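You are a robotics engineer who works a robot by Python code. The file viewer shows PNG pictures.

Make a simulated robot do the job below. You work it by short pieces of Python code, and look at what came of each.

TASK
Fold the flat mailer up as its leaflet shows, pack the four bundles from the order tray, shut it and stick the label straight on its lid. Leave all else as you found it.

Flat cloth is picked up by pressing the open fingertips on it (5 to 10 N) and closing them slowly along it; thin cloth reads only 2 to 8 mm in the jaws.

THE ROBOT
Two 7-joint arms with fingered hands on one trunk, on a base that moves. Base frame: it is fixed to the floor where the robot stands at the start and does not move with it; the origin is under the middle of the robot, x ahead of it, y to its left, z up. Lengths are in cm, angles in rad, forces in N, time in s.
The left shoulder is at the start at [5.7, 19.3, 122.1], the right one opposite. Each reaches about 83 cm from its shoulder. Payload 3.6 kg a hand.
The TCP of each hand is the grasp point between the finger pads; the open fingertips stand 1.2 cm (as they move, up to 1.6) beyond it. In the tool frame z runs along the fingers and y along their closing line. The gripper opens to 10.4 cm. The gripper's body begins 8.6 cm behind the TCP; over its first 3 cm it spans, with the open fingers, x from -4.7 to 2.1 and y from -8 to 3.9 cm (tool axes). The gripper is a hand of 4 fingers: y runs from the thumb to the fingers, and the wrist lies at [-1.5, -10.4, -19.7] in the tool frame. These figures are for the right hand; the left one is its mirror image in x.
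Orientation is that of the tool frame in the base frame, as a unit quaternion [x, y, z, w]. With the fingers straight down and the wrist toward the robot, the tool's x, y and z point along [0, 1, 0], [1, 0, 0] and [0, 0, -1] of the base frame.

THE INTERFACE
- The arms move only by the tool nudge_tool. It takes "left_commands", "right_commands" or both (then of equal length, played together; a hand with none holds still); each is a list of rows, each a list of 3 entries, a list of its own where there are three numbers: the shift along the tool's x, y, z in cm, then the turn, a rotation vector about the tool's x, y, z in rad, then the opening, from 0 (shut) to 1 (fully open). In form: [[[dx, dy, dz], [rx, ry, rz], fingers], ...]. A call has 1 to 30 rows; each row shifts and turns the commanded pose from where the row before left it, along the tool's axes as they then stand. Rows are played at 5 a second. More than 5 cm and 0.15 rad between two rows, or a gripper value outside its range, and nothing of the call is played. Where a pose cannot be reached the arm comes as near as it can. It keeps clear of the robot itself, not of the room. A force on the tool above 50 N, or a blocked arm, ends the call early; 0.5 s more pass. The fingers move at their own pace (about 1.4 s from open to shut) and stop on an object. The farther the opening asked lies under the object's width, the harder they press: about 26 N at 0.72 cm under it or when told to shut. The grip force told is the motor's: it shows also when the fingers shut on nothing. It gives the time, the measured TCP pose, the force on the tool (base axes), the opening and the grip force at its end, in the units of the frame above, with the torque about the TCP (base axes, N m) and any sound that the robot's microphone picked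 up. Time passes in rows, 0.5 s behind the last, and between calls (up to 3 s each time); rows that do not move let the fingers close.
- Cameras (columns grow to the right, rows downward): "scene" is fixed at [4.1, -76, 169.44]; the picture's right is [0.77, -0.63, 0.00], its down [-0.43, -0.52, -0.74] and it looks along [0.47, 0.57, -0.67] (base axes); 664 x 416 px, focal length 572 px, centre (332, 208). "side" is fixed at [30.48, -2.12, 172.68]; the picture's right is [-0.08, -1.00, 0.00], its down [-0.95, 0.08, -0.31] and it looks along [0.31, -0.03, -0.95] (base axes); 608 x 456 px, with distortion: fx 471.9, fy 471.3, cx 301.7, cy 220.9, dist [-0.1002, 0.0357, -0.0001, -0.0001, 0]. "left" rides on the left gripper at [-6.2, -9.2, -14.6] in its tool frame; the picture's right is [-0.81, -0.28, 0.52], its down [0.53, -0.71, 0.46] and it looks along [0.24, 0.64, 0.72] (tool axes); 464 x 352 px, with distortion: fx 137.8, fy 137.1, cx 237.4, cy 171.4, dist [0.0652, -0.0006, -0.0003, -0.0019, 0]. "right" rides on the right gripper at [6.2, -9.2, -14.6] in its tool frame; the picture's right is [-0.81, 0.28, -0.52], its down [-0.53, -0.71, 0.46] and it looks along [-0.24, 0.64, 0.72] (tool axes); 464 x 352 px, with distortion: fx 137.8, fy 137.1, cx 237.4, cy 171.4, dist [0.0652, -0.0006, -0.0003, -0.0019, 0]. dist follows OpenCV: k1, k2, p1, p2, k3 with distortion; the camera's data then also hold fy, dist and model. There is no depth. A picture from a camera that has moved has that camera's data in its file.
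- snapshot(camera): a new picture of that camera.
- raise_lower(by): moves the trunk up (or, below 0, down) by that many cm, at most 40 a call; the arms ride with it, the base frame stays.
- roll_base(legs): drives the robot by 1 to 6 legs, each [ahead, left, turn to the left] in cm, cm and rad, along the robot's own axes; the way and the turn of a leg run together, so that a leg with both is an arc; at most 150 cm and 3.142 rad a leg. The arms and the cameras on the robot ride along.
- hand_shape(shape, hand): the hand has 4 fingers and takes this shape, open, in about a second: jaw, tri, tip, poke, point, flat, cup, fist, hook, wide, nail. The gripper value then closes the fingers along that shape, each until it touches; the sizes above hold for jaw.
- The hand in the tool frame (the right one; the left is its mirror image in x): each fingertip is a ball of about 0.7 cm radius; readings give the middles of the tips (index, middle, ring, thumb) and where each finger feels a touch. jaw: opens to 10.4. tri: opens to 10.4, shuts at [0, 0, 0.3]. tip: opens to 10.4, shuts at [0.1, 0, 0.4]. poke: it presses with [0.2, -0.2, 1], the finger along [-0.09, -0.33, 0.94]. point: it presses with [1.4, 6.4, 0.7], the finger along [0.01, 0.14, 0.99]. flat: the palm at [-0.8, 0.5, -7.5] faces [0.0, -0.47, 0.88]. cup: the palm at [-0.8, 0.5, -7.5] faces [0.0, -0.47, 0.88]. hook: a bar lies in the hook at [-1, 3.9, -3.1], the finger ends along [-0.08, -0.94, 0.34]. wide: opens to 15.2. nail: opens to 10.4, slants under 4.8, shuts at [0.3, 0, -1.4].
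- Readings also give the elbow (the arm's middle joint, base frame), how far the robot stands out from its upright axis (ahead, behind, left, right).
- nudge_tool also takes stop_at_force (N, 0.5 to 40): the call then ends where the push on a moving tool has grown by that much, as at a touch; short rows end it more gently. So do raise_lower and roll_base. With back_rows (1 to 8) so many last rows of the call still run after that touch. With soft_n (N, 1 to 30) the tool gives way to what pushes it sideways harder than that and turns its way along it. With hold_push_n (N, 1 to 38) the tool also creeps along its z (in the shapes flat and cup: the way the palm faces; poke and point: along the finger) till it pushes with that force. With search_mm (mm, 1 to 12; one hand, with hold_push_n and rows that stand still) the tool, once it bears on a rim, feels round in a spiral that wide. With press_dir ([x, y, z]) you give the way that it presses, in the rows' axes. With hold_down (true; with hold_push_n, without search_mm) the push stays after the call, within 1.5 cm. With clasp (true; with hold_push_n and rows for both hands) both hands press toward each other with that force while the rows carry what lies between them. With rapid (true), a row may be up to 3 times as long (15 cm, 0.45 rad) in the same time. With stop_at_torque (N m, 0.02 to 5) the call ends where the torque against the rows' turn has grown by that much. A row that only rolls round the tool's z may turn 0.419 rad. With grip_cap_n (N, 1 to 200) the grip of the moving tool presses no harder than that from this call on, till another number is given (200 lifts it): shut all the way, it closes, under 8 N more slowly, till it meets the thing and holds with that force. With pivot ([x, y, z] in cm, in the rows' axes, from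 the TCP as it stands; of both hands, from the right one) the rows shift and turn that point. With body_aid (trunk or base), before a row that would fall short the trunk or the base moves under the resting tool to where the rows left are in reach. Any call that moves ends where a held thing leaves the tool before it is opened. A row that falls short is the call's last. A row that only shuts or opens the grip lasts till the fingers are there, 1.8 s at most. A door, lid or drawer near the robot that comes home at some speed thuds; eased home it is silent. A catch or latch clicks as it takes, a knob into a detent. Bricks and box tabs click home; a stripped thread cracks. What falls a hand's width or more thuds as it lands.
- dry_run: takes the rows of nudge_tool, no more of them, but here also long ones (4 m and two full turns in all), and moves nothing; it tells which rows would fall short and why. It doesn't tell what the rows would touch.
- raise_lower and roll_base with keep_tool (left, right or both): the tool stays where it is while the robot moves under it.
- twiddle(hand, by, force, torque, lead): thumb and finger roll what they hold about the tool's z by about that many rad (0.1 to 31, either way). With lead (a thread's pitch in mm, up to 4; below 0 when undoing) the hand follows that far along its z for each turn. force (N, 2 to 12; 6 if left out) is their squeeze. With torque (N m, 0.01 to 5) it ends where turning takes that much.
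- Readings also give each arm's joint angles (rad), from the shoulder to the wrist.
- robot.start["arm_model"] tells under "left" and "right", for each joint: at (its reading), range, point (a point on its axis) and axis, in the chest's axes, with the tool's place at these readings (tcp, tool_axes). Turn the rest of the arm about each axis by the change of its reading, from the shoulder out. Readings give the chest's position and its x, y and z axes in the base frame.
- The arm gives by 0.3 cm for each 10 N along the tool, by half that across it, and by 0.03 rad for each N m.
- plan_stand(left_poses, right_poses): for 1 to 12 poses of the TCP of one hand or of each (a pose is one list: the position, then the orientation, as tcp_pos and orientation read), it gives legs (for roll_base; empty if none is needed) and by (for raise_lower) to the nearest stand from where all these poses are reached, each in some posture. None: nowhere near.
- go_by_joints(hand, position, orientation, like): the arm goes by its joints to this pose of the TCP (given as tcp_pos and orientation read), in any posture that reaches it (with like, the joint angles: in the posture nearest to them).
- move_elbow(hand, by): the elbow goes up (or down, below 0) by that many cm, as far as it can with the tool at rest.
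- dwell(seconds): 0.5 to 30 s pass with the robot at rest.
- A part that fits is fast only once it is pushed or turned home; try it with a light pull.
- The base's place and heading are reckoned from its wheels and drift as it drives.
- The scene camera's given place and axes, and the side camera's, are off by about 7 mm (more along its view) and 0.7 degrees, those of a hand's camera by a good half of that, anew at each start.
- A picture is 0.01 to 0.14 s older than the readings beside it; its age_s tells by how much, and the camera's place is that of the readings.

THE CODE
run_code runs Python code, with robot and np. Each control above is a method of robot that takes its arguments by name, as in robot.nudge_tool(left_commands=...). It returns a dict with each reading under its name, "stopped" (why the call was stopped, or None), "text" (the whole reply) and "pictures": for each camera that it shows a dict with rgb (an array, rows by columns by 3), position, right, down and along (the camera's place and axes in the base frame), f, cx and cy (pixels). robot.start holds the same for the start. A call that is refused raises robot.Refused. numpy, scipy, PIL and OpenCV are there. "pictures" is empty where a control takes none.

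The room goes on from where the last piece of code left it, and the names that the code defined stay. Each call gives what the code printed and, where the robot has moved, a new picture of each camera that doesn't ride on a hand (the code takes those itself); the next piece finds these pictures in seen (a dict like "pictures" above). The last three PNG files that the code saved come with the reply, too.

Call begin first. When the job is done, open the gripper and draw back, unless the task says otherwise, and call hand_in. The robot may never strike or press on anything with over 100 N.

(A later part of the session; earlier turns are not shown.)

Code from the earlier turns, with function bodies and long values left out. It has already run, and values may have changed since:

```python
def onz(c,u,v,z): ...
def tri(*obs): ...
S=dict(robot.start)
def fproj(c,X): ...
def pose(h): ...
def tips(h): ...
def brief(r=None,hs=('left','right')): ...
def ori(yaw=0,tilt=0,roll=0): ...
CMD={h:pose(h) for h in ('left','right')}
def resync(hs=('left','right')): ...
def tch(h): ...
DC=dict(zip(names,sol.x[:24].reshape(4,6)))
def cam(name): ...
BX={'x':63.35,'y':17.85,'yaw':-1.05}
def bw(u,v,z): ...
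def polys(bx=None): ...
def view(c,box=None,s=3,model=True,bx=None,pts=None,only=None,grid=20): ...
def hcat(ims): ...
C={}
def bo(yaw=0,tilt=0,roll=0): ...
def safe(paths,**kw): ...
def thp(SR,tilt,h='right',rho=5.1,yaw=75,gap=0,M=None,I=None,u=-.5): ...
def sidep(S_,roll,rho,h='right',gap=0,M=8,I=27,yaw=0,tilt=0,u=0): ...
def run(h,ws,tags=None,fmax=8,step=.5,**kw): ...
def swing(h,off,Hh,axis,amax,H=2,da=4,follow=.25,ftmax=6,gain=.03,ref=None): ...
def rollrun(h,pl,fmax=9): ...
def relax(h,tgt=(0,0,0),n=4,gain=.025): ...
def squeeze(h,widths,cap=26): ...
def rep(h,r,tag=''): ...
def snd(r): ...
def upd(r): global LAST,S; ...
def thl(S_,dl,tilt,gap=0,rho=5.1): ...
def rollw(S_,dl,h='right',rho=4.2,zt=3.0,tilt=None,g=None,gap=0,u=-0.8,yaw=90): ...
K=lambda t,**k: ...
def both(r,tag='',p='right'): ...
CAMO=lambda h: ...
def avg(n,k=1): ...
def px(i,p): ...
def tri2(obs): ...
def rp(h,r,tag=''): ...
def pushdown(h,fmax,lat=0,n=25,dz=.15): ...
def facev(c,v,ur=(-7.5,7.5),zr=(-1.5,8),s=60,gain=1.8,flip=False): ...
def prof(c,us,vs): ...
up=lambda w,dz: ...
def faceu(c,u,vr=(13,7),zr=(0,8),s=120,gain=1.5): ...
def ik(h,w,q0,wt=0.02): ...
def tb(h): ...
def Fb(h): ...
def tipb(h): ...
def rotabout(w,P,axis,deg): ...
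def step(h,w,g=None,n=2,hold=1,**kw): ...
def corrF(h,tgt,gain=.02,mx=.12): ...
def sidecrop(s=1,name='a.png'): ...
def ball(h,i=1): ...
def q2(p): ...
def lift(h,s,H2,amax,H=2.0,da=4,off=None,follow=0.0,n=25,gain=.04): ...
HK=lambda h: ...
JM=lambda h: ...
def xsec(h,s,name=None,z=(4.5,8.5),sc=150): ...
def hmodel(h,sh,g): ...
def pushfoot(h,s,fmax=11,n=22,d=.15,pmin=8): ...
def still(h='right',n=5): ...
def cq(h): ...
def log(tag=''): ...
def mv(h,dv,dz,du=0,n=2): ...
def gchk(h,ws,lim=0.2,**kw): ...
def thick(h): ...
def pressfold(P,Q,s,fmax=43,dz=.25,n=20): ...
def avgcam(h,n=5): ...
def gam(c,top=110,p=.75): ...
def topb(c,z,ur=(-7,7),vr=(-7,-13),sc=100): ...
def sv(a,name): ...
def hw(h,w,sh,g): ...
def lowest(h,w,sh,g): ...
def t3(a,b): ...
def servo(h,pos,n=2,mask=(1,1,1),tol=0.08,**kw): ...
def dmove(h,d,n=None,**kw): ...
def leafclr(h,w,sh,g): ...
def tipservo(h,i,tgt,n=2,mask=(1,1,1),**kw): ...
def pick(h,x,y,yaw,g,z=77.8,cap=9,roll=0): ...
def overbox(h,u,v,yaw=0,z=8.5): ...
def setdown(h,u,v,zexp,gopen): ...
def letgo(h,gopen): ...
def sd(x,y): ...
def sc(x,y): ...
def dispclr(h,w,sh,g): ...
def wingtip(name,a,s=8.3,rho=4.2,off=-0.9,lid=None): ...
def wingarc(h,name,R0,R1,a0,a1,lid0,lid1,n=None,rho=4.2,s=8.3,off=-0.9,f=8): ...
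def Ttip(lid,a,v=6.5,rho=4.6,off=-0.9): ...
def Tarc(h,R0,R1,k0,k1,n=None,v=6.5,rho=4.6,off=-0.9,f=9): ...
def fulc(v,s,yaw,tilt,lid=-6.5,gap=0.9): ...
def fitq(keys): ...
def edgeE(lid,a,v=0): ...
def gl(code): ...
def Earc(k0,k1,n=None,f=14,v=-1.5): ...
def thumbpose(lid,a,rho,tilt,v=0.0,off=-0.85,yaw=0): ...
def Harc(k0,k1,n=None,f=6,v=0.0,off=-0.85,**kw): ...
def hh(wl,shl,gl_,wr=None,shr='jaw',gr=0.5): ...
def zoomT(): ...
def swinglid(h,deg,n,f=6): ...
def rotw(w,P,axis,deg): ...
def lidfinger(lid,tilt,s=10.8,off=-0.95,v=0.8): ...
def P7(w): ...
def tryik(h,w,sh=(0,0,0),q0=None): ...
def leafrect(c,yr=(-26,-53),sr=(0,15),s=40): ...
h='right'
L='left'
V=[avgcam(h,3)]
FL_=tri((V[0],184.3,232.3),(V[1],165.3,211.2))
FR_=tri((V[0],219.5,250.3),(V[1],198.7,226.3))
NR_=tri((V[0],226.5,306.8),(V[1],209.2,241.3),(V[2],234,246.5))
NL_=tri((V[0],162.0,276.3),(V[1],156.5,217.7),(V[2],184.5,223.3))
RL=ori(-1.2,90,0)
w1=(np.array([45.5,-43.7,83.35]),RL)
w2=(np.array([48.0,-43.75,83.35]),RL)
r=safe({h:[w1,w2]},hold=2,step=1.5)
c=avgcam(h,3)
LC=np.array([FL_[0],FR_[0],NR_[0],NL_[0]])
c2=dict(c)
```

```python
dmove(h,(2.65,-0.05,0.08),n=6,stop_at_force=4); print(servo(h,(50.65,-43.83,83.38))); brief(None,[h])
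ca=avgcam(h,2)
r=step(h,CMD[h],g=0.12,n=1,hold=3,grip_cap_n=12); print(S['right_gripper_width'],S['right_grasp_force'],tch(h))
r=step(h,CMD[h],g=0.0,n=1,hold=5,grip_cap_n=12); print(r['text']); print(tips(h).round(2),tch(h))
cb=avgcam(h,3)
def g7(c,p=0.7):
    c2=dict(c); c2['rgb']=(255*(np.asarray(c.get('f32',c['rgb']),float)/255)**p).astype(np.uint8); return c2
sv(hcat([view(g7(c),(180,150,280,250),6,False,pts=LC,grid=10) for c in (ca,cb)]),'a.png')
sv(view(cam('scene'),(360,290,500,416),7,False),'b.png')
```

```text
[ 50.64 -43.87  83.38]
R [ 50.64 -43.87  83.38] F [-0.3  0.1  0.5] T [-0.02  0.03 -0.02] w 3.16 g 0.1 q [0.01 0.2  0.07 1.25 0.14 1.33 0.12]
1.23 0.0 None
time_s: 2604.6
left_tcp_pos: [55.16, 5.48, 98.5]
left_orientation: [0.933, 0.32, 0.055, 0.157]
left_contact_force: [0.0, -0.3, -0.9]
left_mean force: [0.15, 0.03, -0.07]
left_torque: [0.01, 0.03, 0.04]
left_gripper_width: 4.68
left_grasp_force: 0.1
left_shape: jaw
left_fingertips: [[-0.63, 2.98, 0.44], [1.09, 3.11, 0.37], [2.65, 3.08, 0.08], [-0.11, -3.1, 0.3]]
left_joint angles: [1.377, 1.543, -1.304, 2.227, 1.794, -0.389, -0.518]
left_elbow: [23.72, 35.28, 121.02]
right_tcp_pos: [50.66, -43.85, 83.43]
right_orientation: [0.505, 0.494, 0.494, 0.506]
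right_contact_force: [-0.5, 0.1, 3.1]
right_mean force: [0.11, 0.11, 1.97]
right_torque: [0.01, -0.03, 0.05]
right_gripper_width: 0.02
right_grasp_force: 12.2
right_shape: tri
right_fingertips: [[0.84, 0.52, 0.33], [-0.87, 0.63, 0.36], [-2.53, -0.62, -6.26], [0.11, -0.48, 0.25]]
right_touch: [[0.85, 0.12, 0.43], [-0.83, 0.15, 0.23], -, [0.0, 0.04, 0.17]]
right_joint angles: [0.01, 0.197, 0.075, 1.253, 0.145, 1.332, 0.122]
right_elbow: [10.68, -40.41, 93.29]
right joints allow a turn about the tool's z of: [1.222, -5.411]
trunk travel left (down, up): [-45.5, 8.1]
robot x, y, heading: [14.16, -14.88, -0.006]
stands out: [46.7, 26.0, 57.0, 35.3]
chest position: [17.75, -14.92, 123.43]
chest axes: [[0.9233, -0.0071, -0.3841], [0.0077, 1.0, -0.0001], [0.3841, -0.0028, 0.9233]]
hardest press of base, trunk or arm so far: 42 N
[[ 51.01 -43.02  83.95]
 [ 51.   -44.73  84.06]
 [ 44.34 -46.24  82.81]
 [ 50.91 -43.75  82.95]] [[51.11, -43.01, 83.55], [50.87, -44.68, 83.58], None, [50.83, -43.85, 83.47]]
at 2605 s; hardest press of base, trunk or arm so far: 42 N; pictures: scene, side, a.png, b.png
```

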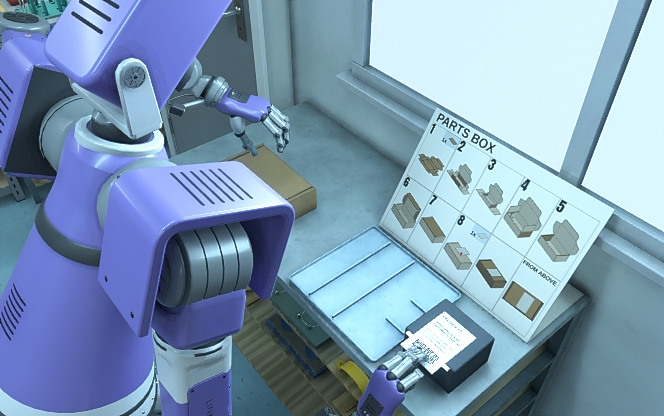

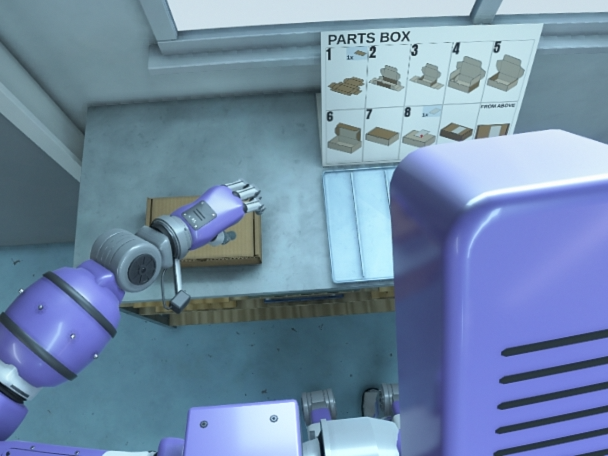

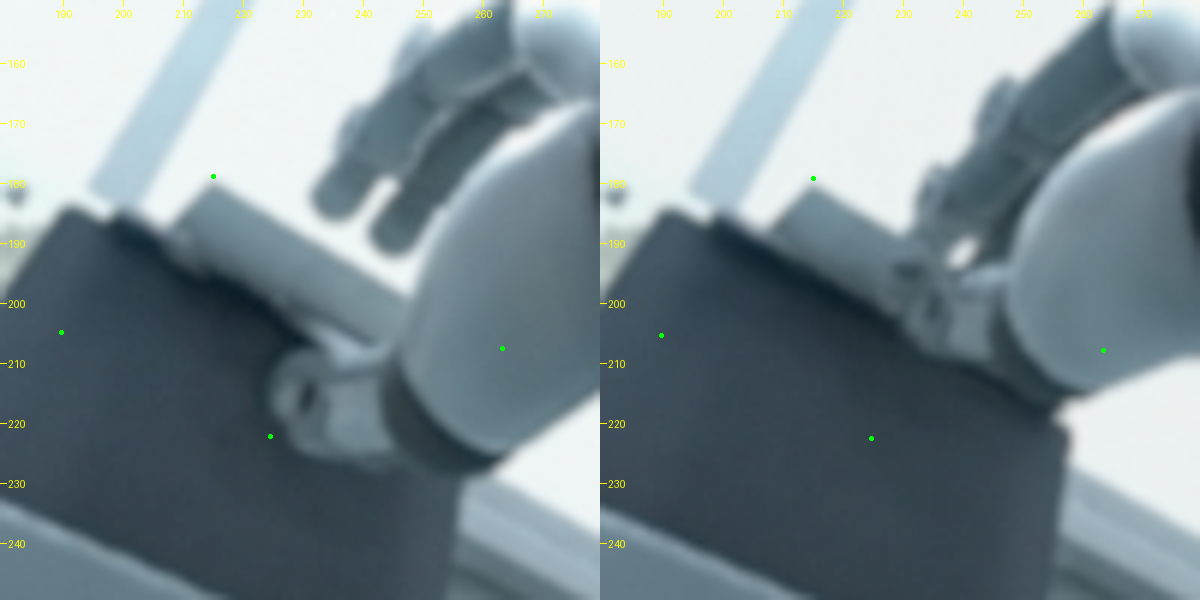

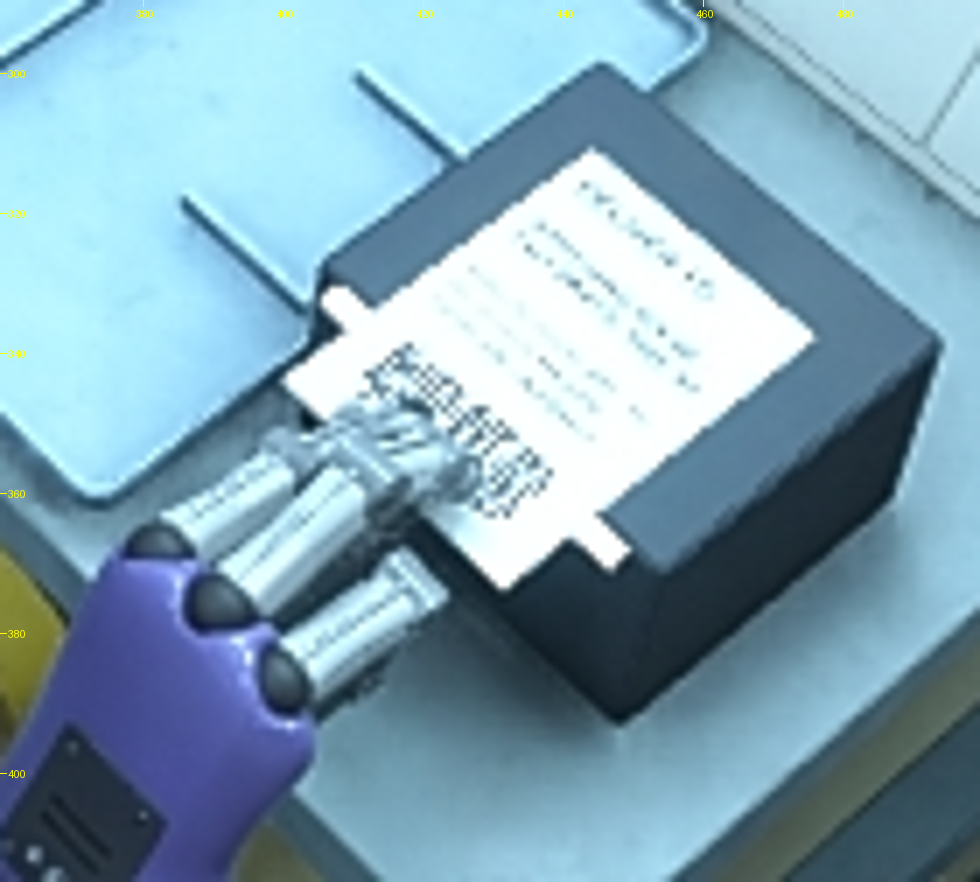

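```python
def fm(h): return np.array(S.get(h+'_mean force',S[h+'_contact_force'])).round(1)
r=step(h,(CMD[h][0]+np.array([0,0,0.12]),CMD[h][1]),n=1,hold=4); print(pose(h)[0],fm(h))
for i in range(4):
    r=step(h,(CMD[h][0]+np.array([-0.25,0.005,0.02]),CMD[h][1]),n=1,hold=4); print(pose(h)[0],fm(h),S['right_fingertips'],tch(h))
    if np.linalg.norm(fm(h))>7: break
cb=avgcam(h,2)
sv(view(g7(cb),(180,150,280,250),6,False,pts=LC,grid=10),'a.png')
sv(view(cam('scene'),(360,290,500,416),7,False),'b.png')
```

```text
[ 50.63 -43.75  83.52] [ 0.2 -0.   1.7]
[ 50.59 -43.83  83.55] [4.9 0.7 1. ] [[0.75, 0.54, 0.48], [-0.87, 0.63, 0.36], [-2.5, -0.53, -6.61], [0.11, -0.48, 0.25]] [[51.03, -43.07, 83.62], [50.91, -44.74, 83.65], None, [50.83, -43.88, 83.53]]
[ 50.54 -43.8   83.56] [ 7.2 -0.4  0.5] [[0.75, 0.54, 0.48], [-0.87, 0.63, 0.36], [-2.5, -0.53, -6.61], [0.11, -0.48, 0.25]] [[50.97, -43.04, 83.65], [50.75, -44.7, 83.62], None, [50.67, -43.8, 83.56]]
at 2608 s; hardest press of base, trunk or arm so far: 42 N; pictures: scene, side, a.png, b.png
```

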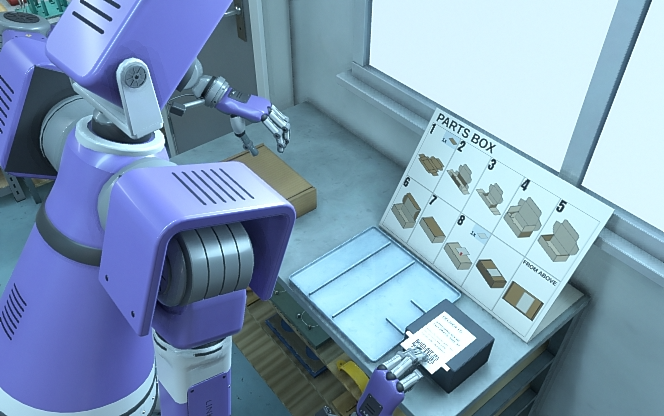

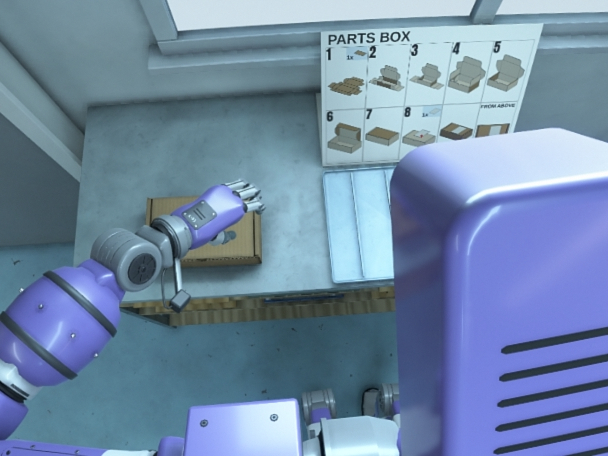

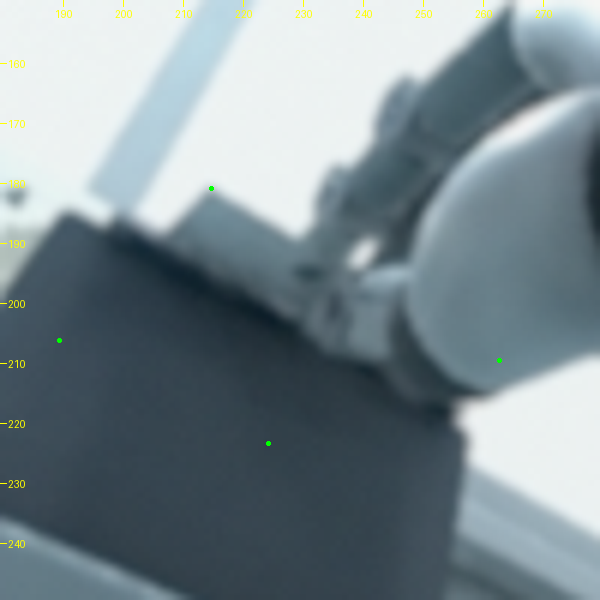

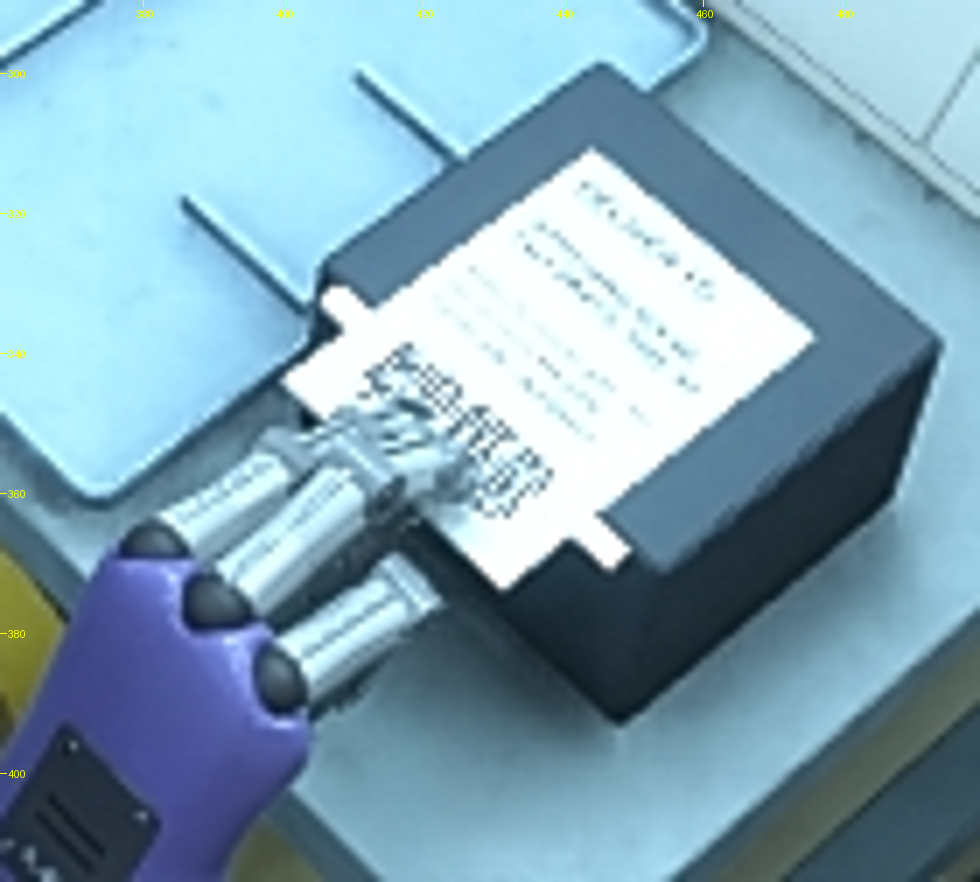

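```python
r=step(h,(CMD[h][0]+np.array([0.33,0,0]),CMD[h][1]),n=1,hold=4); print(pose(h)[0],fm(h))
for i in range(6):
    r=step(h,(CMD[h][0]+np.array([0,0,0.2]),CMD[h][1]),n=1,hold=4); print(pose(h)[0],fm(h),S['right_torque'],S['right_fingertips'],tch(h))
    if np.linalg.norm(fm(h))>6: break
cb=avgcam(h,2)
sv(view(g7(cb),(170,150,280,250),6,False,pts=LC,grid=10),'a.png')
sv(view(cam('scene'),(360,290,500,416),7,False),'b.png')
```

```text
[ 50.58 -43.82  83.56] [4.4 0.  0.4]
[ 50.43 -43.78  83.5 ] [0.1 0.2 0.6] [0.02, -0.02, -0.04] [[0.98, 0.46, 0.45], [-0.77, 0.46, 0.35], [-2.58, -0.45, -6.57], [0.03, -0.54, 0.22]] [[50.82, -42.85, 83.48], [50.76, -44.6, 83.42], None, [50.61, -43.8, 83.47]]
[ 50.51 -43.75  83.85] [ 0.3 -0.4  0.3] [-0.01, -0.02, -0.02] [[0.92, 0.35, 0.44], [-0.77, 0.46, 0.35], [-2.58, -0.45, -6.57], [0.03, -0.54, 0.22]] [[50.92, -42.83, 83.86], [50.77, -44.61, 83.86], None, [50.68, -43.74, 83.9]]
[ 50.47 -43.81  84.09] [0.2 0.1 0.2] [0.02, 0.0, 0.01] [[0.88, 0.49, 0.33], [-0.77, 0.46, 0.35], [-2.58, -0.45, -6.57], [0.03, -0.54, 0.22]] [[50.95, -42.99, 84.14], [50.74, -44.7, 84.1], None, [50.71, -43.85, 84.13]]
[ 50.57 -43.67  84.31] [-0.2 -0.   0.1] [0.03, 0.02, -0.01] [[0.88, 0.49, 0.33], [-0.77, 0.46, 0.35], [-2.58, -0.45, -6.57], [0.03, -0.54, 0.22]] [[50.99, -42.92, 84.34], [50.81, -44.53, 84.34], None, [50.84, -43.64, 84.31]]
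[ 50.4  -43.78  84.49] [ 0.2 -0.   0. ] [0.0, 0.02, 0.0] [[0.88, 0.49, 0.33], [-0.77, 0.46, 0.35], [-2.58, -0.45, -6.57], [0.03, -0.54, 0.22]] [[50.84, -43.03, 84.52], [50.73, -44.57, 84.47], None, [50.74, -43.8, 84.46]]
[ 50.48 -43.69  84.64] [ 0.2  0.2 -0.1] [0.02, 0.01, -0.01] [[0.88, 0.49, 0.33], [-0.77, 0.46, 0.35], [-2.58, -0.45, -6.57], [0.03, -0.54, 0.22]] [[50.96, -42.82, 84.68], [50.76, -44.47, 84.61], None, [50.76, -43.8, 84.63]]
at 2616 s; hardest press of base, trunk or arm so far: 42 N; pictures: scene, side, a.png, b.png
```

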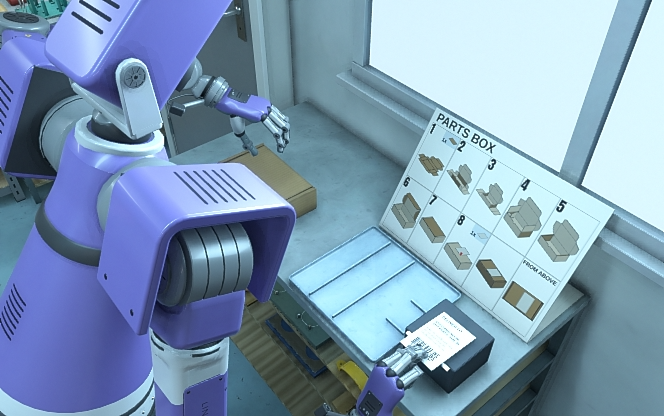

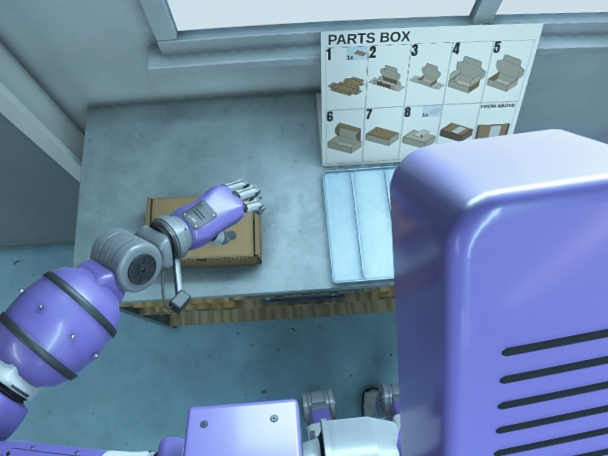

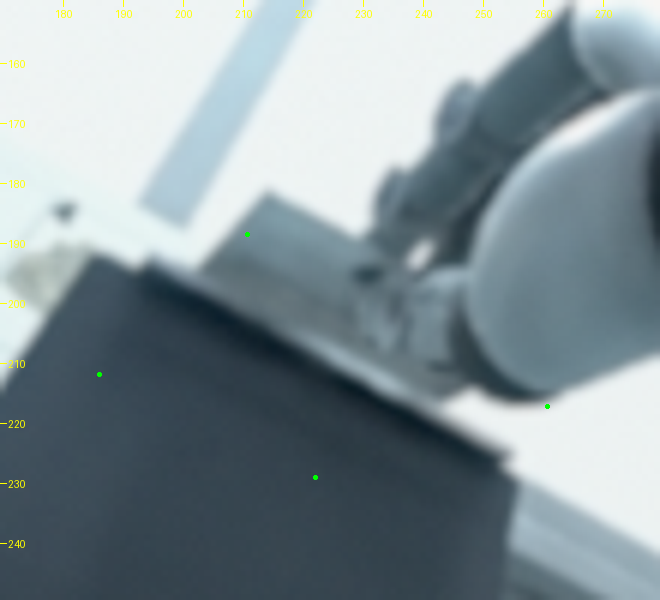

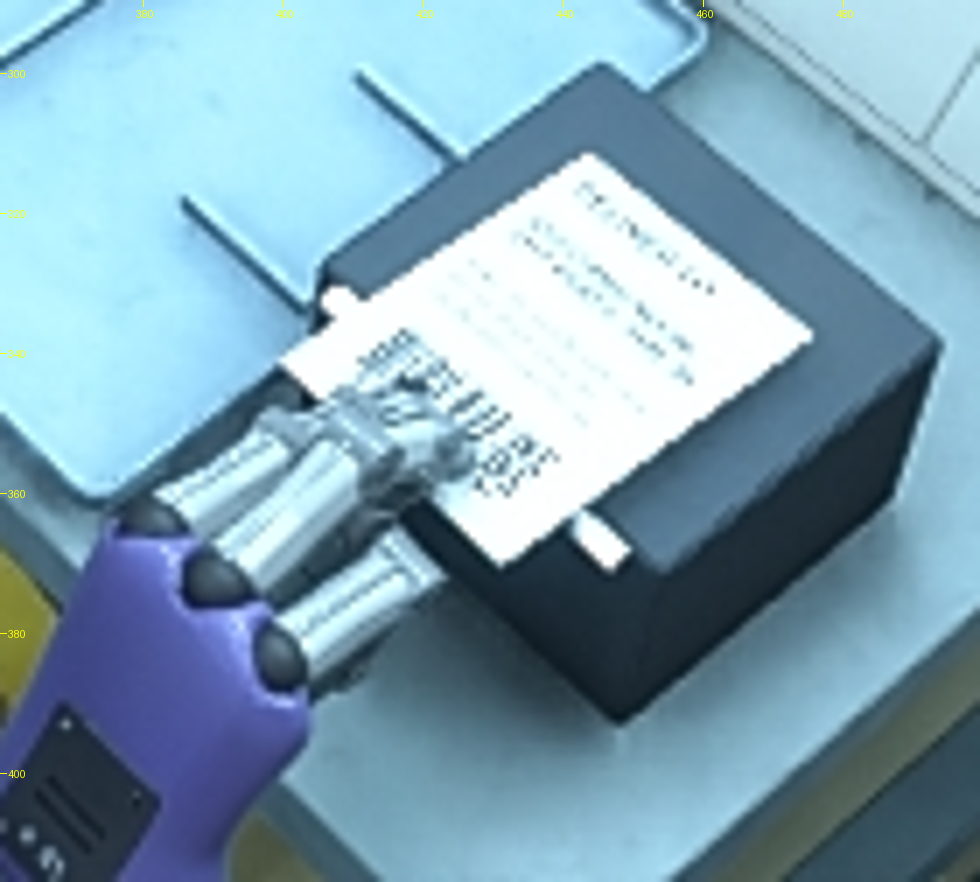

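```python
ims=[];ims2=[]
for dz in (1.2,1.5,2.0):
    r=step(h,(CMD[h][0]+np.array([0,0,dz]),CMD[h][1]),n=5,hold=3); print(pose(h)[0],fm(h),S['right_fingertips'],LAST.get('right_touch'))
    cb=avgcam(h,2); ims.append(view(g7(cb),(160,160,270,260),4,False,grid=10)); ims2.append(view(cam('scene'),(370,280,490,400),3.7,False))
sv(hcat(ims),'a.png'); sv(hcat(ims2),'b.png')
```

```text
[ 50.37 -43.74  86.02] [ 0.2  0.2 -0.2] [[0.99, 0.34, 0.44], [-0.76, 0.61, 0.25], [-2.58, -0.45, -6.57], [0.06, -0.61, 0.17]] [[0.9, -0.05, 0.4], [-0.76, 0.07, 0.41], None, [0.09, -0.02, 0.26]]
[ 50.37 -43.77  87.44] [-0.1 -0.3  0. ] [[0.99, 0.34, 0.44], [-0.76, 0.61, 0.25], [-2.58, -0.45, -6.57], [0.06, -0.61, 0.17]] [[0.88, 0.03, 0.43], [-0.8, 0.14, 0.25], None, [0.0, -0.04, 0.3]]
[ 50.59 -43.92  89.4 ] [-0.1  0.1  0.2] [[1.0, 0.53, 0.6], [-0.76, 0.61, 0.25], [-2.58, -0.45, -6.57], [0.11, -0.46, 0.23]] [[0.98, 0.14, 0.36], [-0.74, 0.09, 0.35], None, [0.1, -0.04, 0.21]]
at 2621 s; hardest press of base, trunk or arm so far: 42 N; pictures: scene, side, a.png, b.png
```

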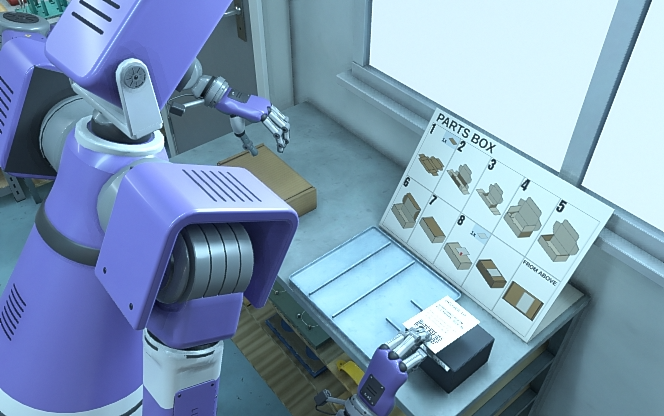

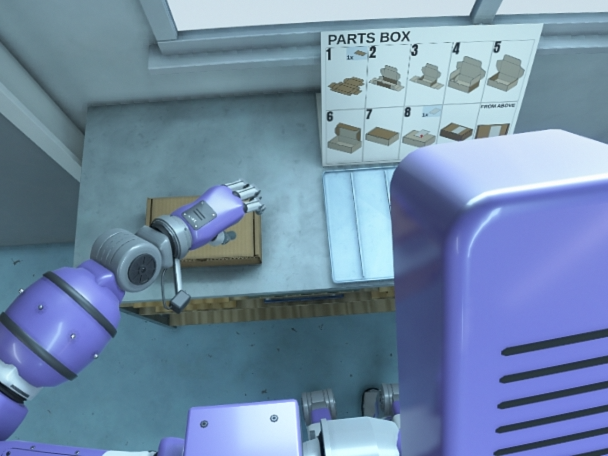

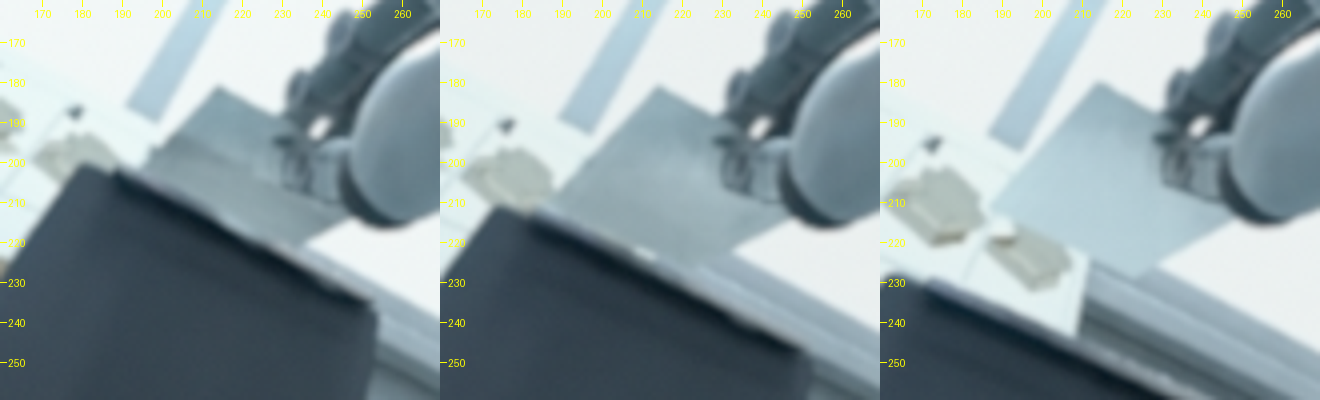

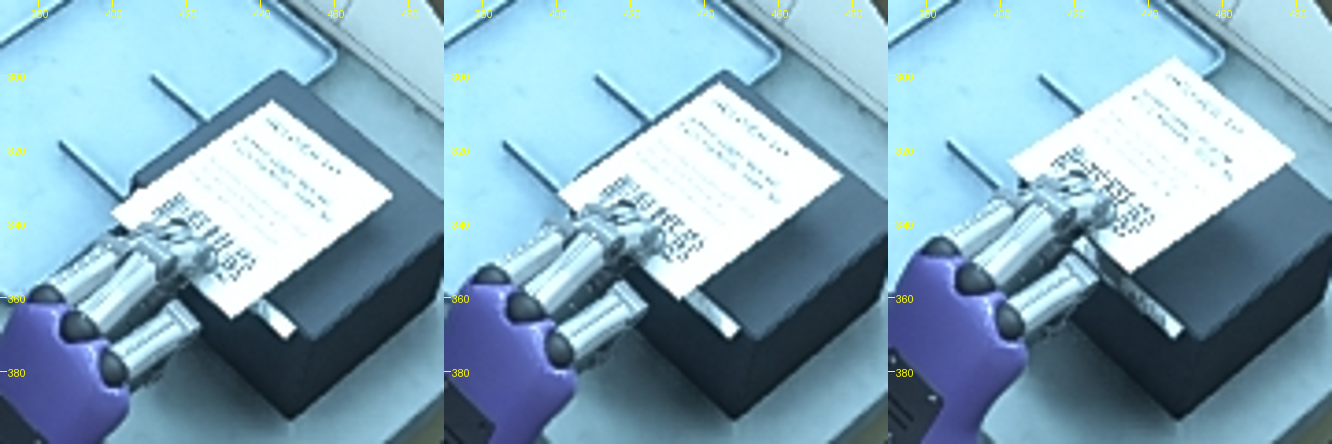

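```python
cb=avgcam(h,3); CB0=cb; WB0=pose(h)
sv(view(g7(cb,1.0),(175,165,265,240),11,False,grid=5),'a.png')
print(onz(C['scene'],140,140,0).round(0),onz(C['scene'],165,152,0).round(0),onz(C['scene'],30,190,0).round(0))
r=upd(robot.move_elbow(hand='left',by=-14)); print(S['left_elbow'],S['stands out'],S['left_joint angles']); resync([L])
r=upd(robot.roll_base(legs=[[0,42,0]],stop_at_force=10)); resync()
print(r['stopped'],S['robot x, y, heading'],S['stands out'],pose(h)[0],pose(L)[0],LAST.get('right_touch'))
cb=avgcam(h,3); sv(view(g7(cb,1.0),(175,165,265,240),11,False,grid=5),'b.png')
```

```text
[ 82. 167.   0.] [ 87. 149.   0.] [ 26. 163.   0.]
[21.19, 31.36, 107.25] [46.7, 26.0, 54.4, 35.4] [0.267, 1.061, 0.098, 2.229, 1.513, -0.92, -0.449]
None [14.12, 26.08, -0.011] [46.7, 26.0, 54.5, 35.4] [50.58 -2.8  89.35] [55.49 46.41 98.54] [[0.92, -0.02, 0.28], [-0.84, 0.11, 0.26], None, [0.07, -0.01, 0.35]]
at 2632 s; hardest press of base, trunk or arm so far: 42 N; pictures: scene, side, a.png, b.png
```

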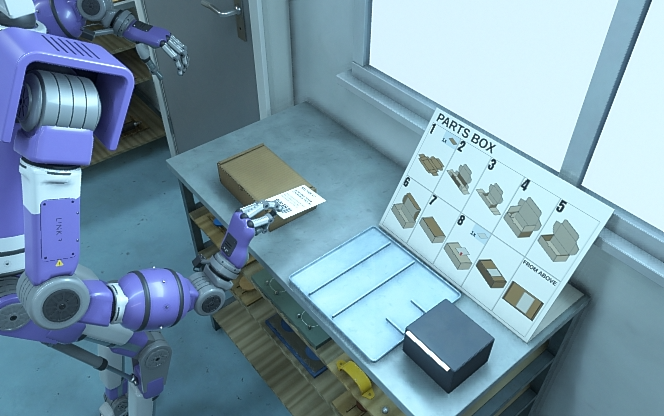

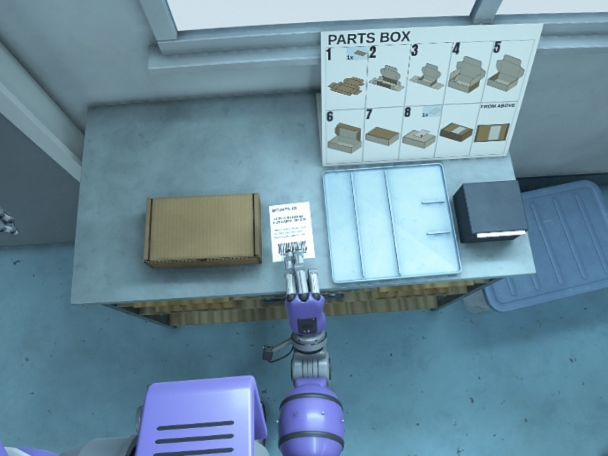

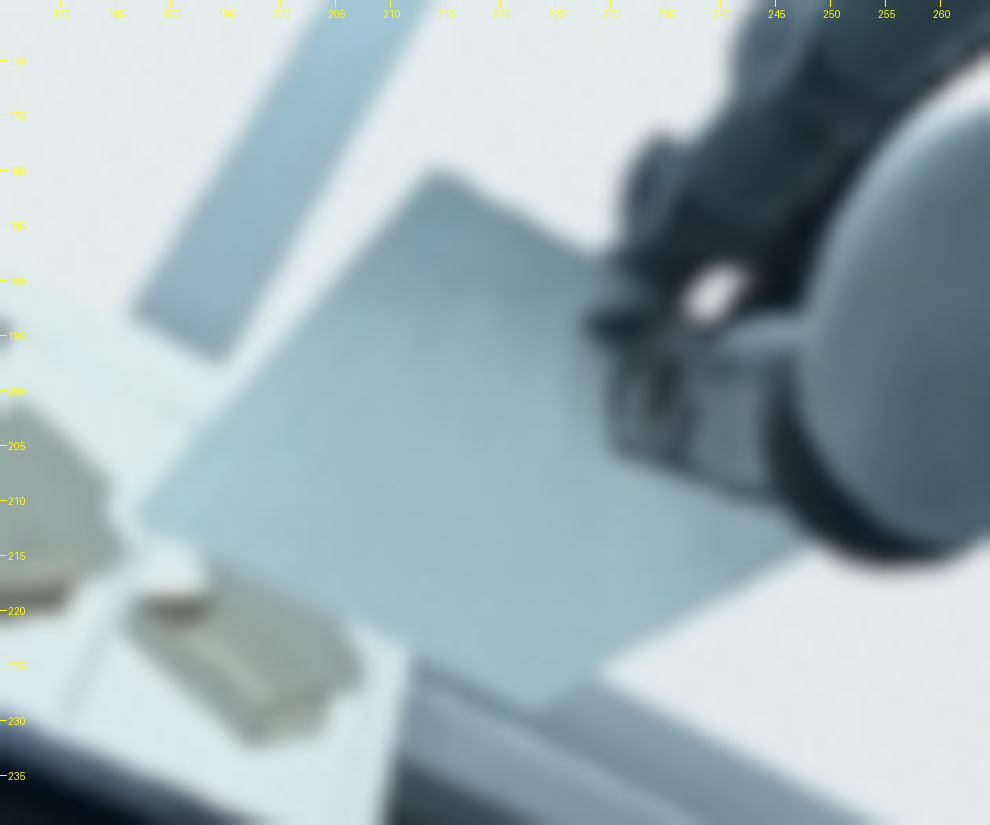

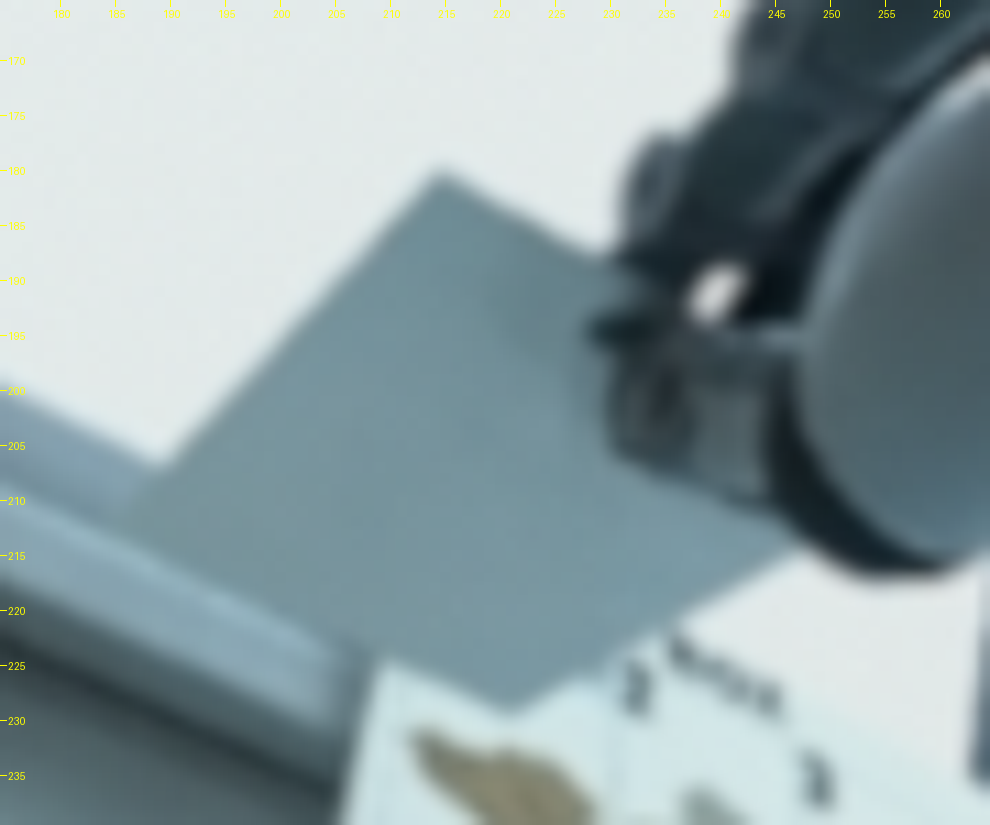

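```python
w1=(bw(-4.9,-2,13.2),bo(-1.5,86,0)); w2=(bw(-4.9,-2,11.5),bo(-1.5,83,0))
print(tryik(h,w2))
r=safe({h:[w1,w2]},step=1.2,rstep=0.04,hold=3); brief(r,[h]); print(S['right_elbow'],LAST.get('right_touch'))
cs=avgcam('side',2); cc=avgcam('scene',2); cb=avgcam(h,2)
sv(view(cs,(135,180,275,290),8,True,only=['lid','Lid'],grid=10),'a.png')
sv(view(cc,(205,130,330,235),8,False,grid=10),'b.png')
sv(view(g7(cb,1.0),(120,150,280,290),6,True,grid=10),'c.png')
print(list(polys().keys()),BX)
```

```text
(array([-0.04, -0.11, -0.12,  1.6 ,  0.04,  0.93, -0.21]), np.float64(0.0), 'elb', array([ 9., 11., 93.]), 'wr', array([35., 14., 80.]), 'marg', 0.3)
R [55.6  13.98 87.72] F [ 1.3  0.2 -0.4] T [-0.01 -0.02 -0.01] w 0.02 g 12.6 q [ 0.05  0.19 -0.45  1.6   0.56  1.03 -0.59]
[11.44, 1.96, 92.5] [[0.89, -0.06, 0.23], [-0.79, 0.12, 0.33], None, [0.13, 0.03, 0.3]]
['base', 'F', 'B', 'Lid', 'T', 'FL', 'BL', 'WL', 'SL', 'ML', 'IL', 'FR', 'BR', 'WR', 'SR', 'MR', 'IR'] {'x': 60.6, 'y': 15.76, 'yaw': -2.38, 'F': 88.65, 'B': 91.4, 'Lid': 91, 'T': 88, 'FL': 95, 'BL': 100, 'WL': 97, 'SL': 90, 'ML': 90, 'IL': 90, 'FR': 91, 'BR': 93, 'WR': 94, 'SR': 89.5, 'MR': 92, 'IR': 88}
at 2636 s; hardest press of base, trunk or arm so far: 42 N; pictures: scene, side, a.png, b.png, c.png
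```

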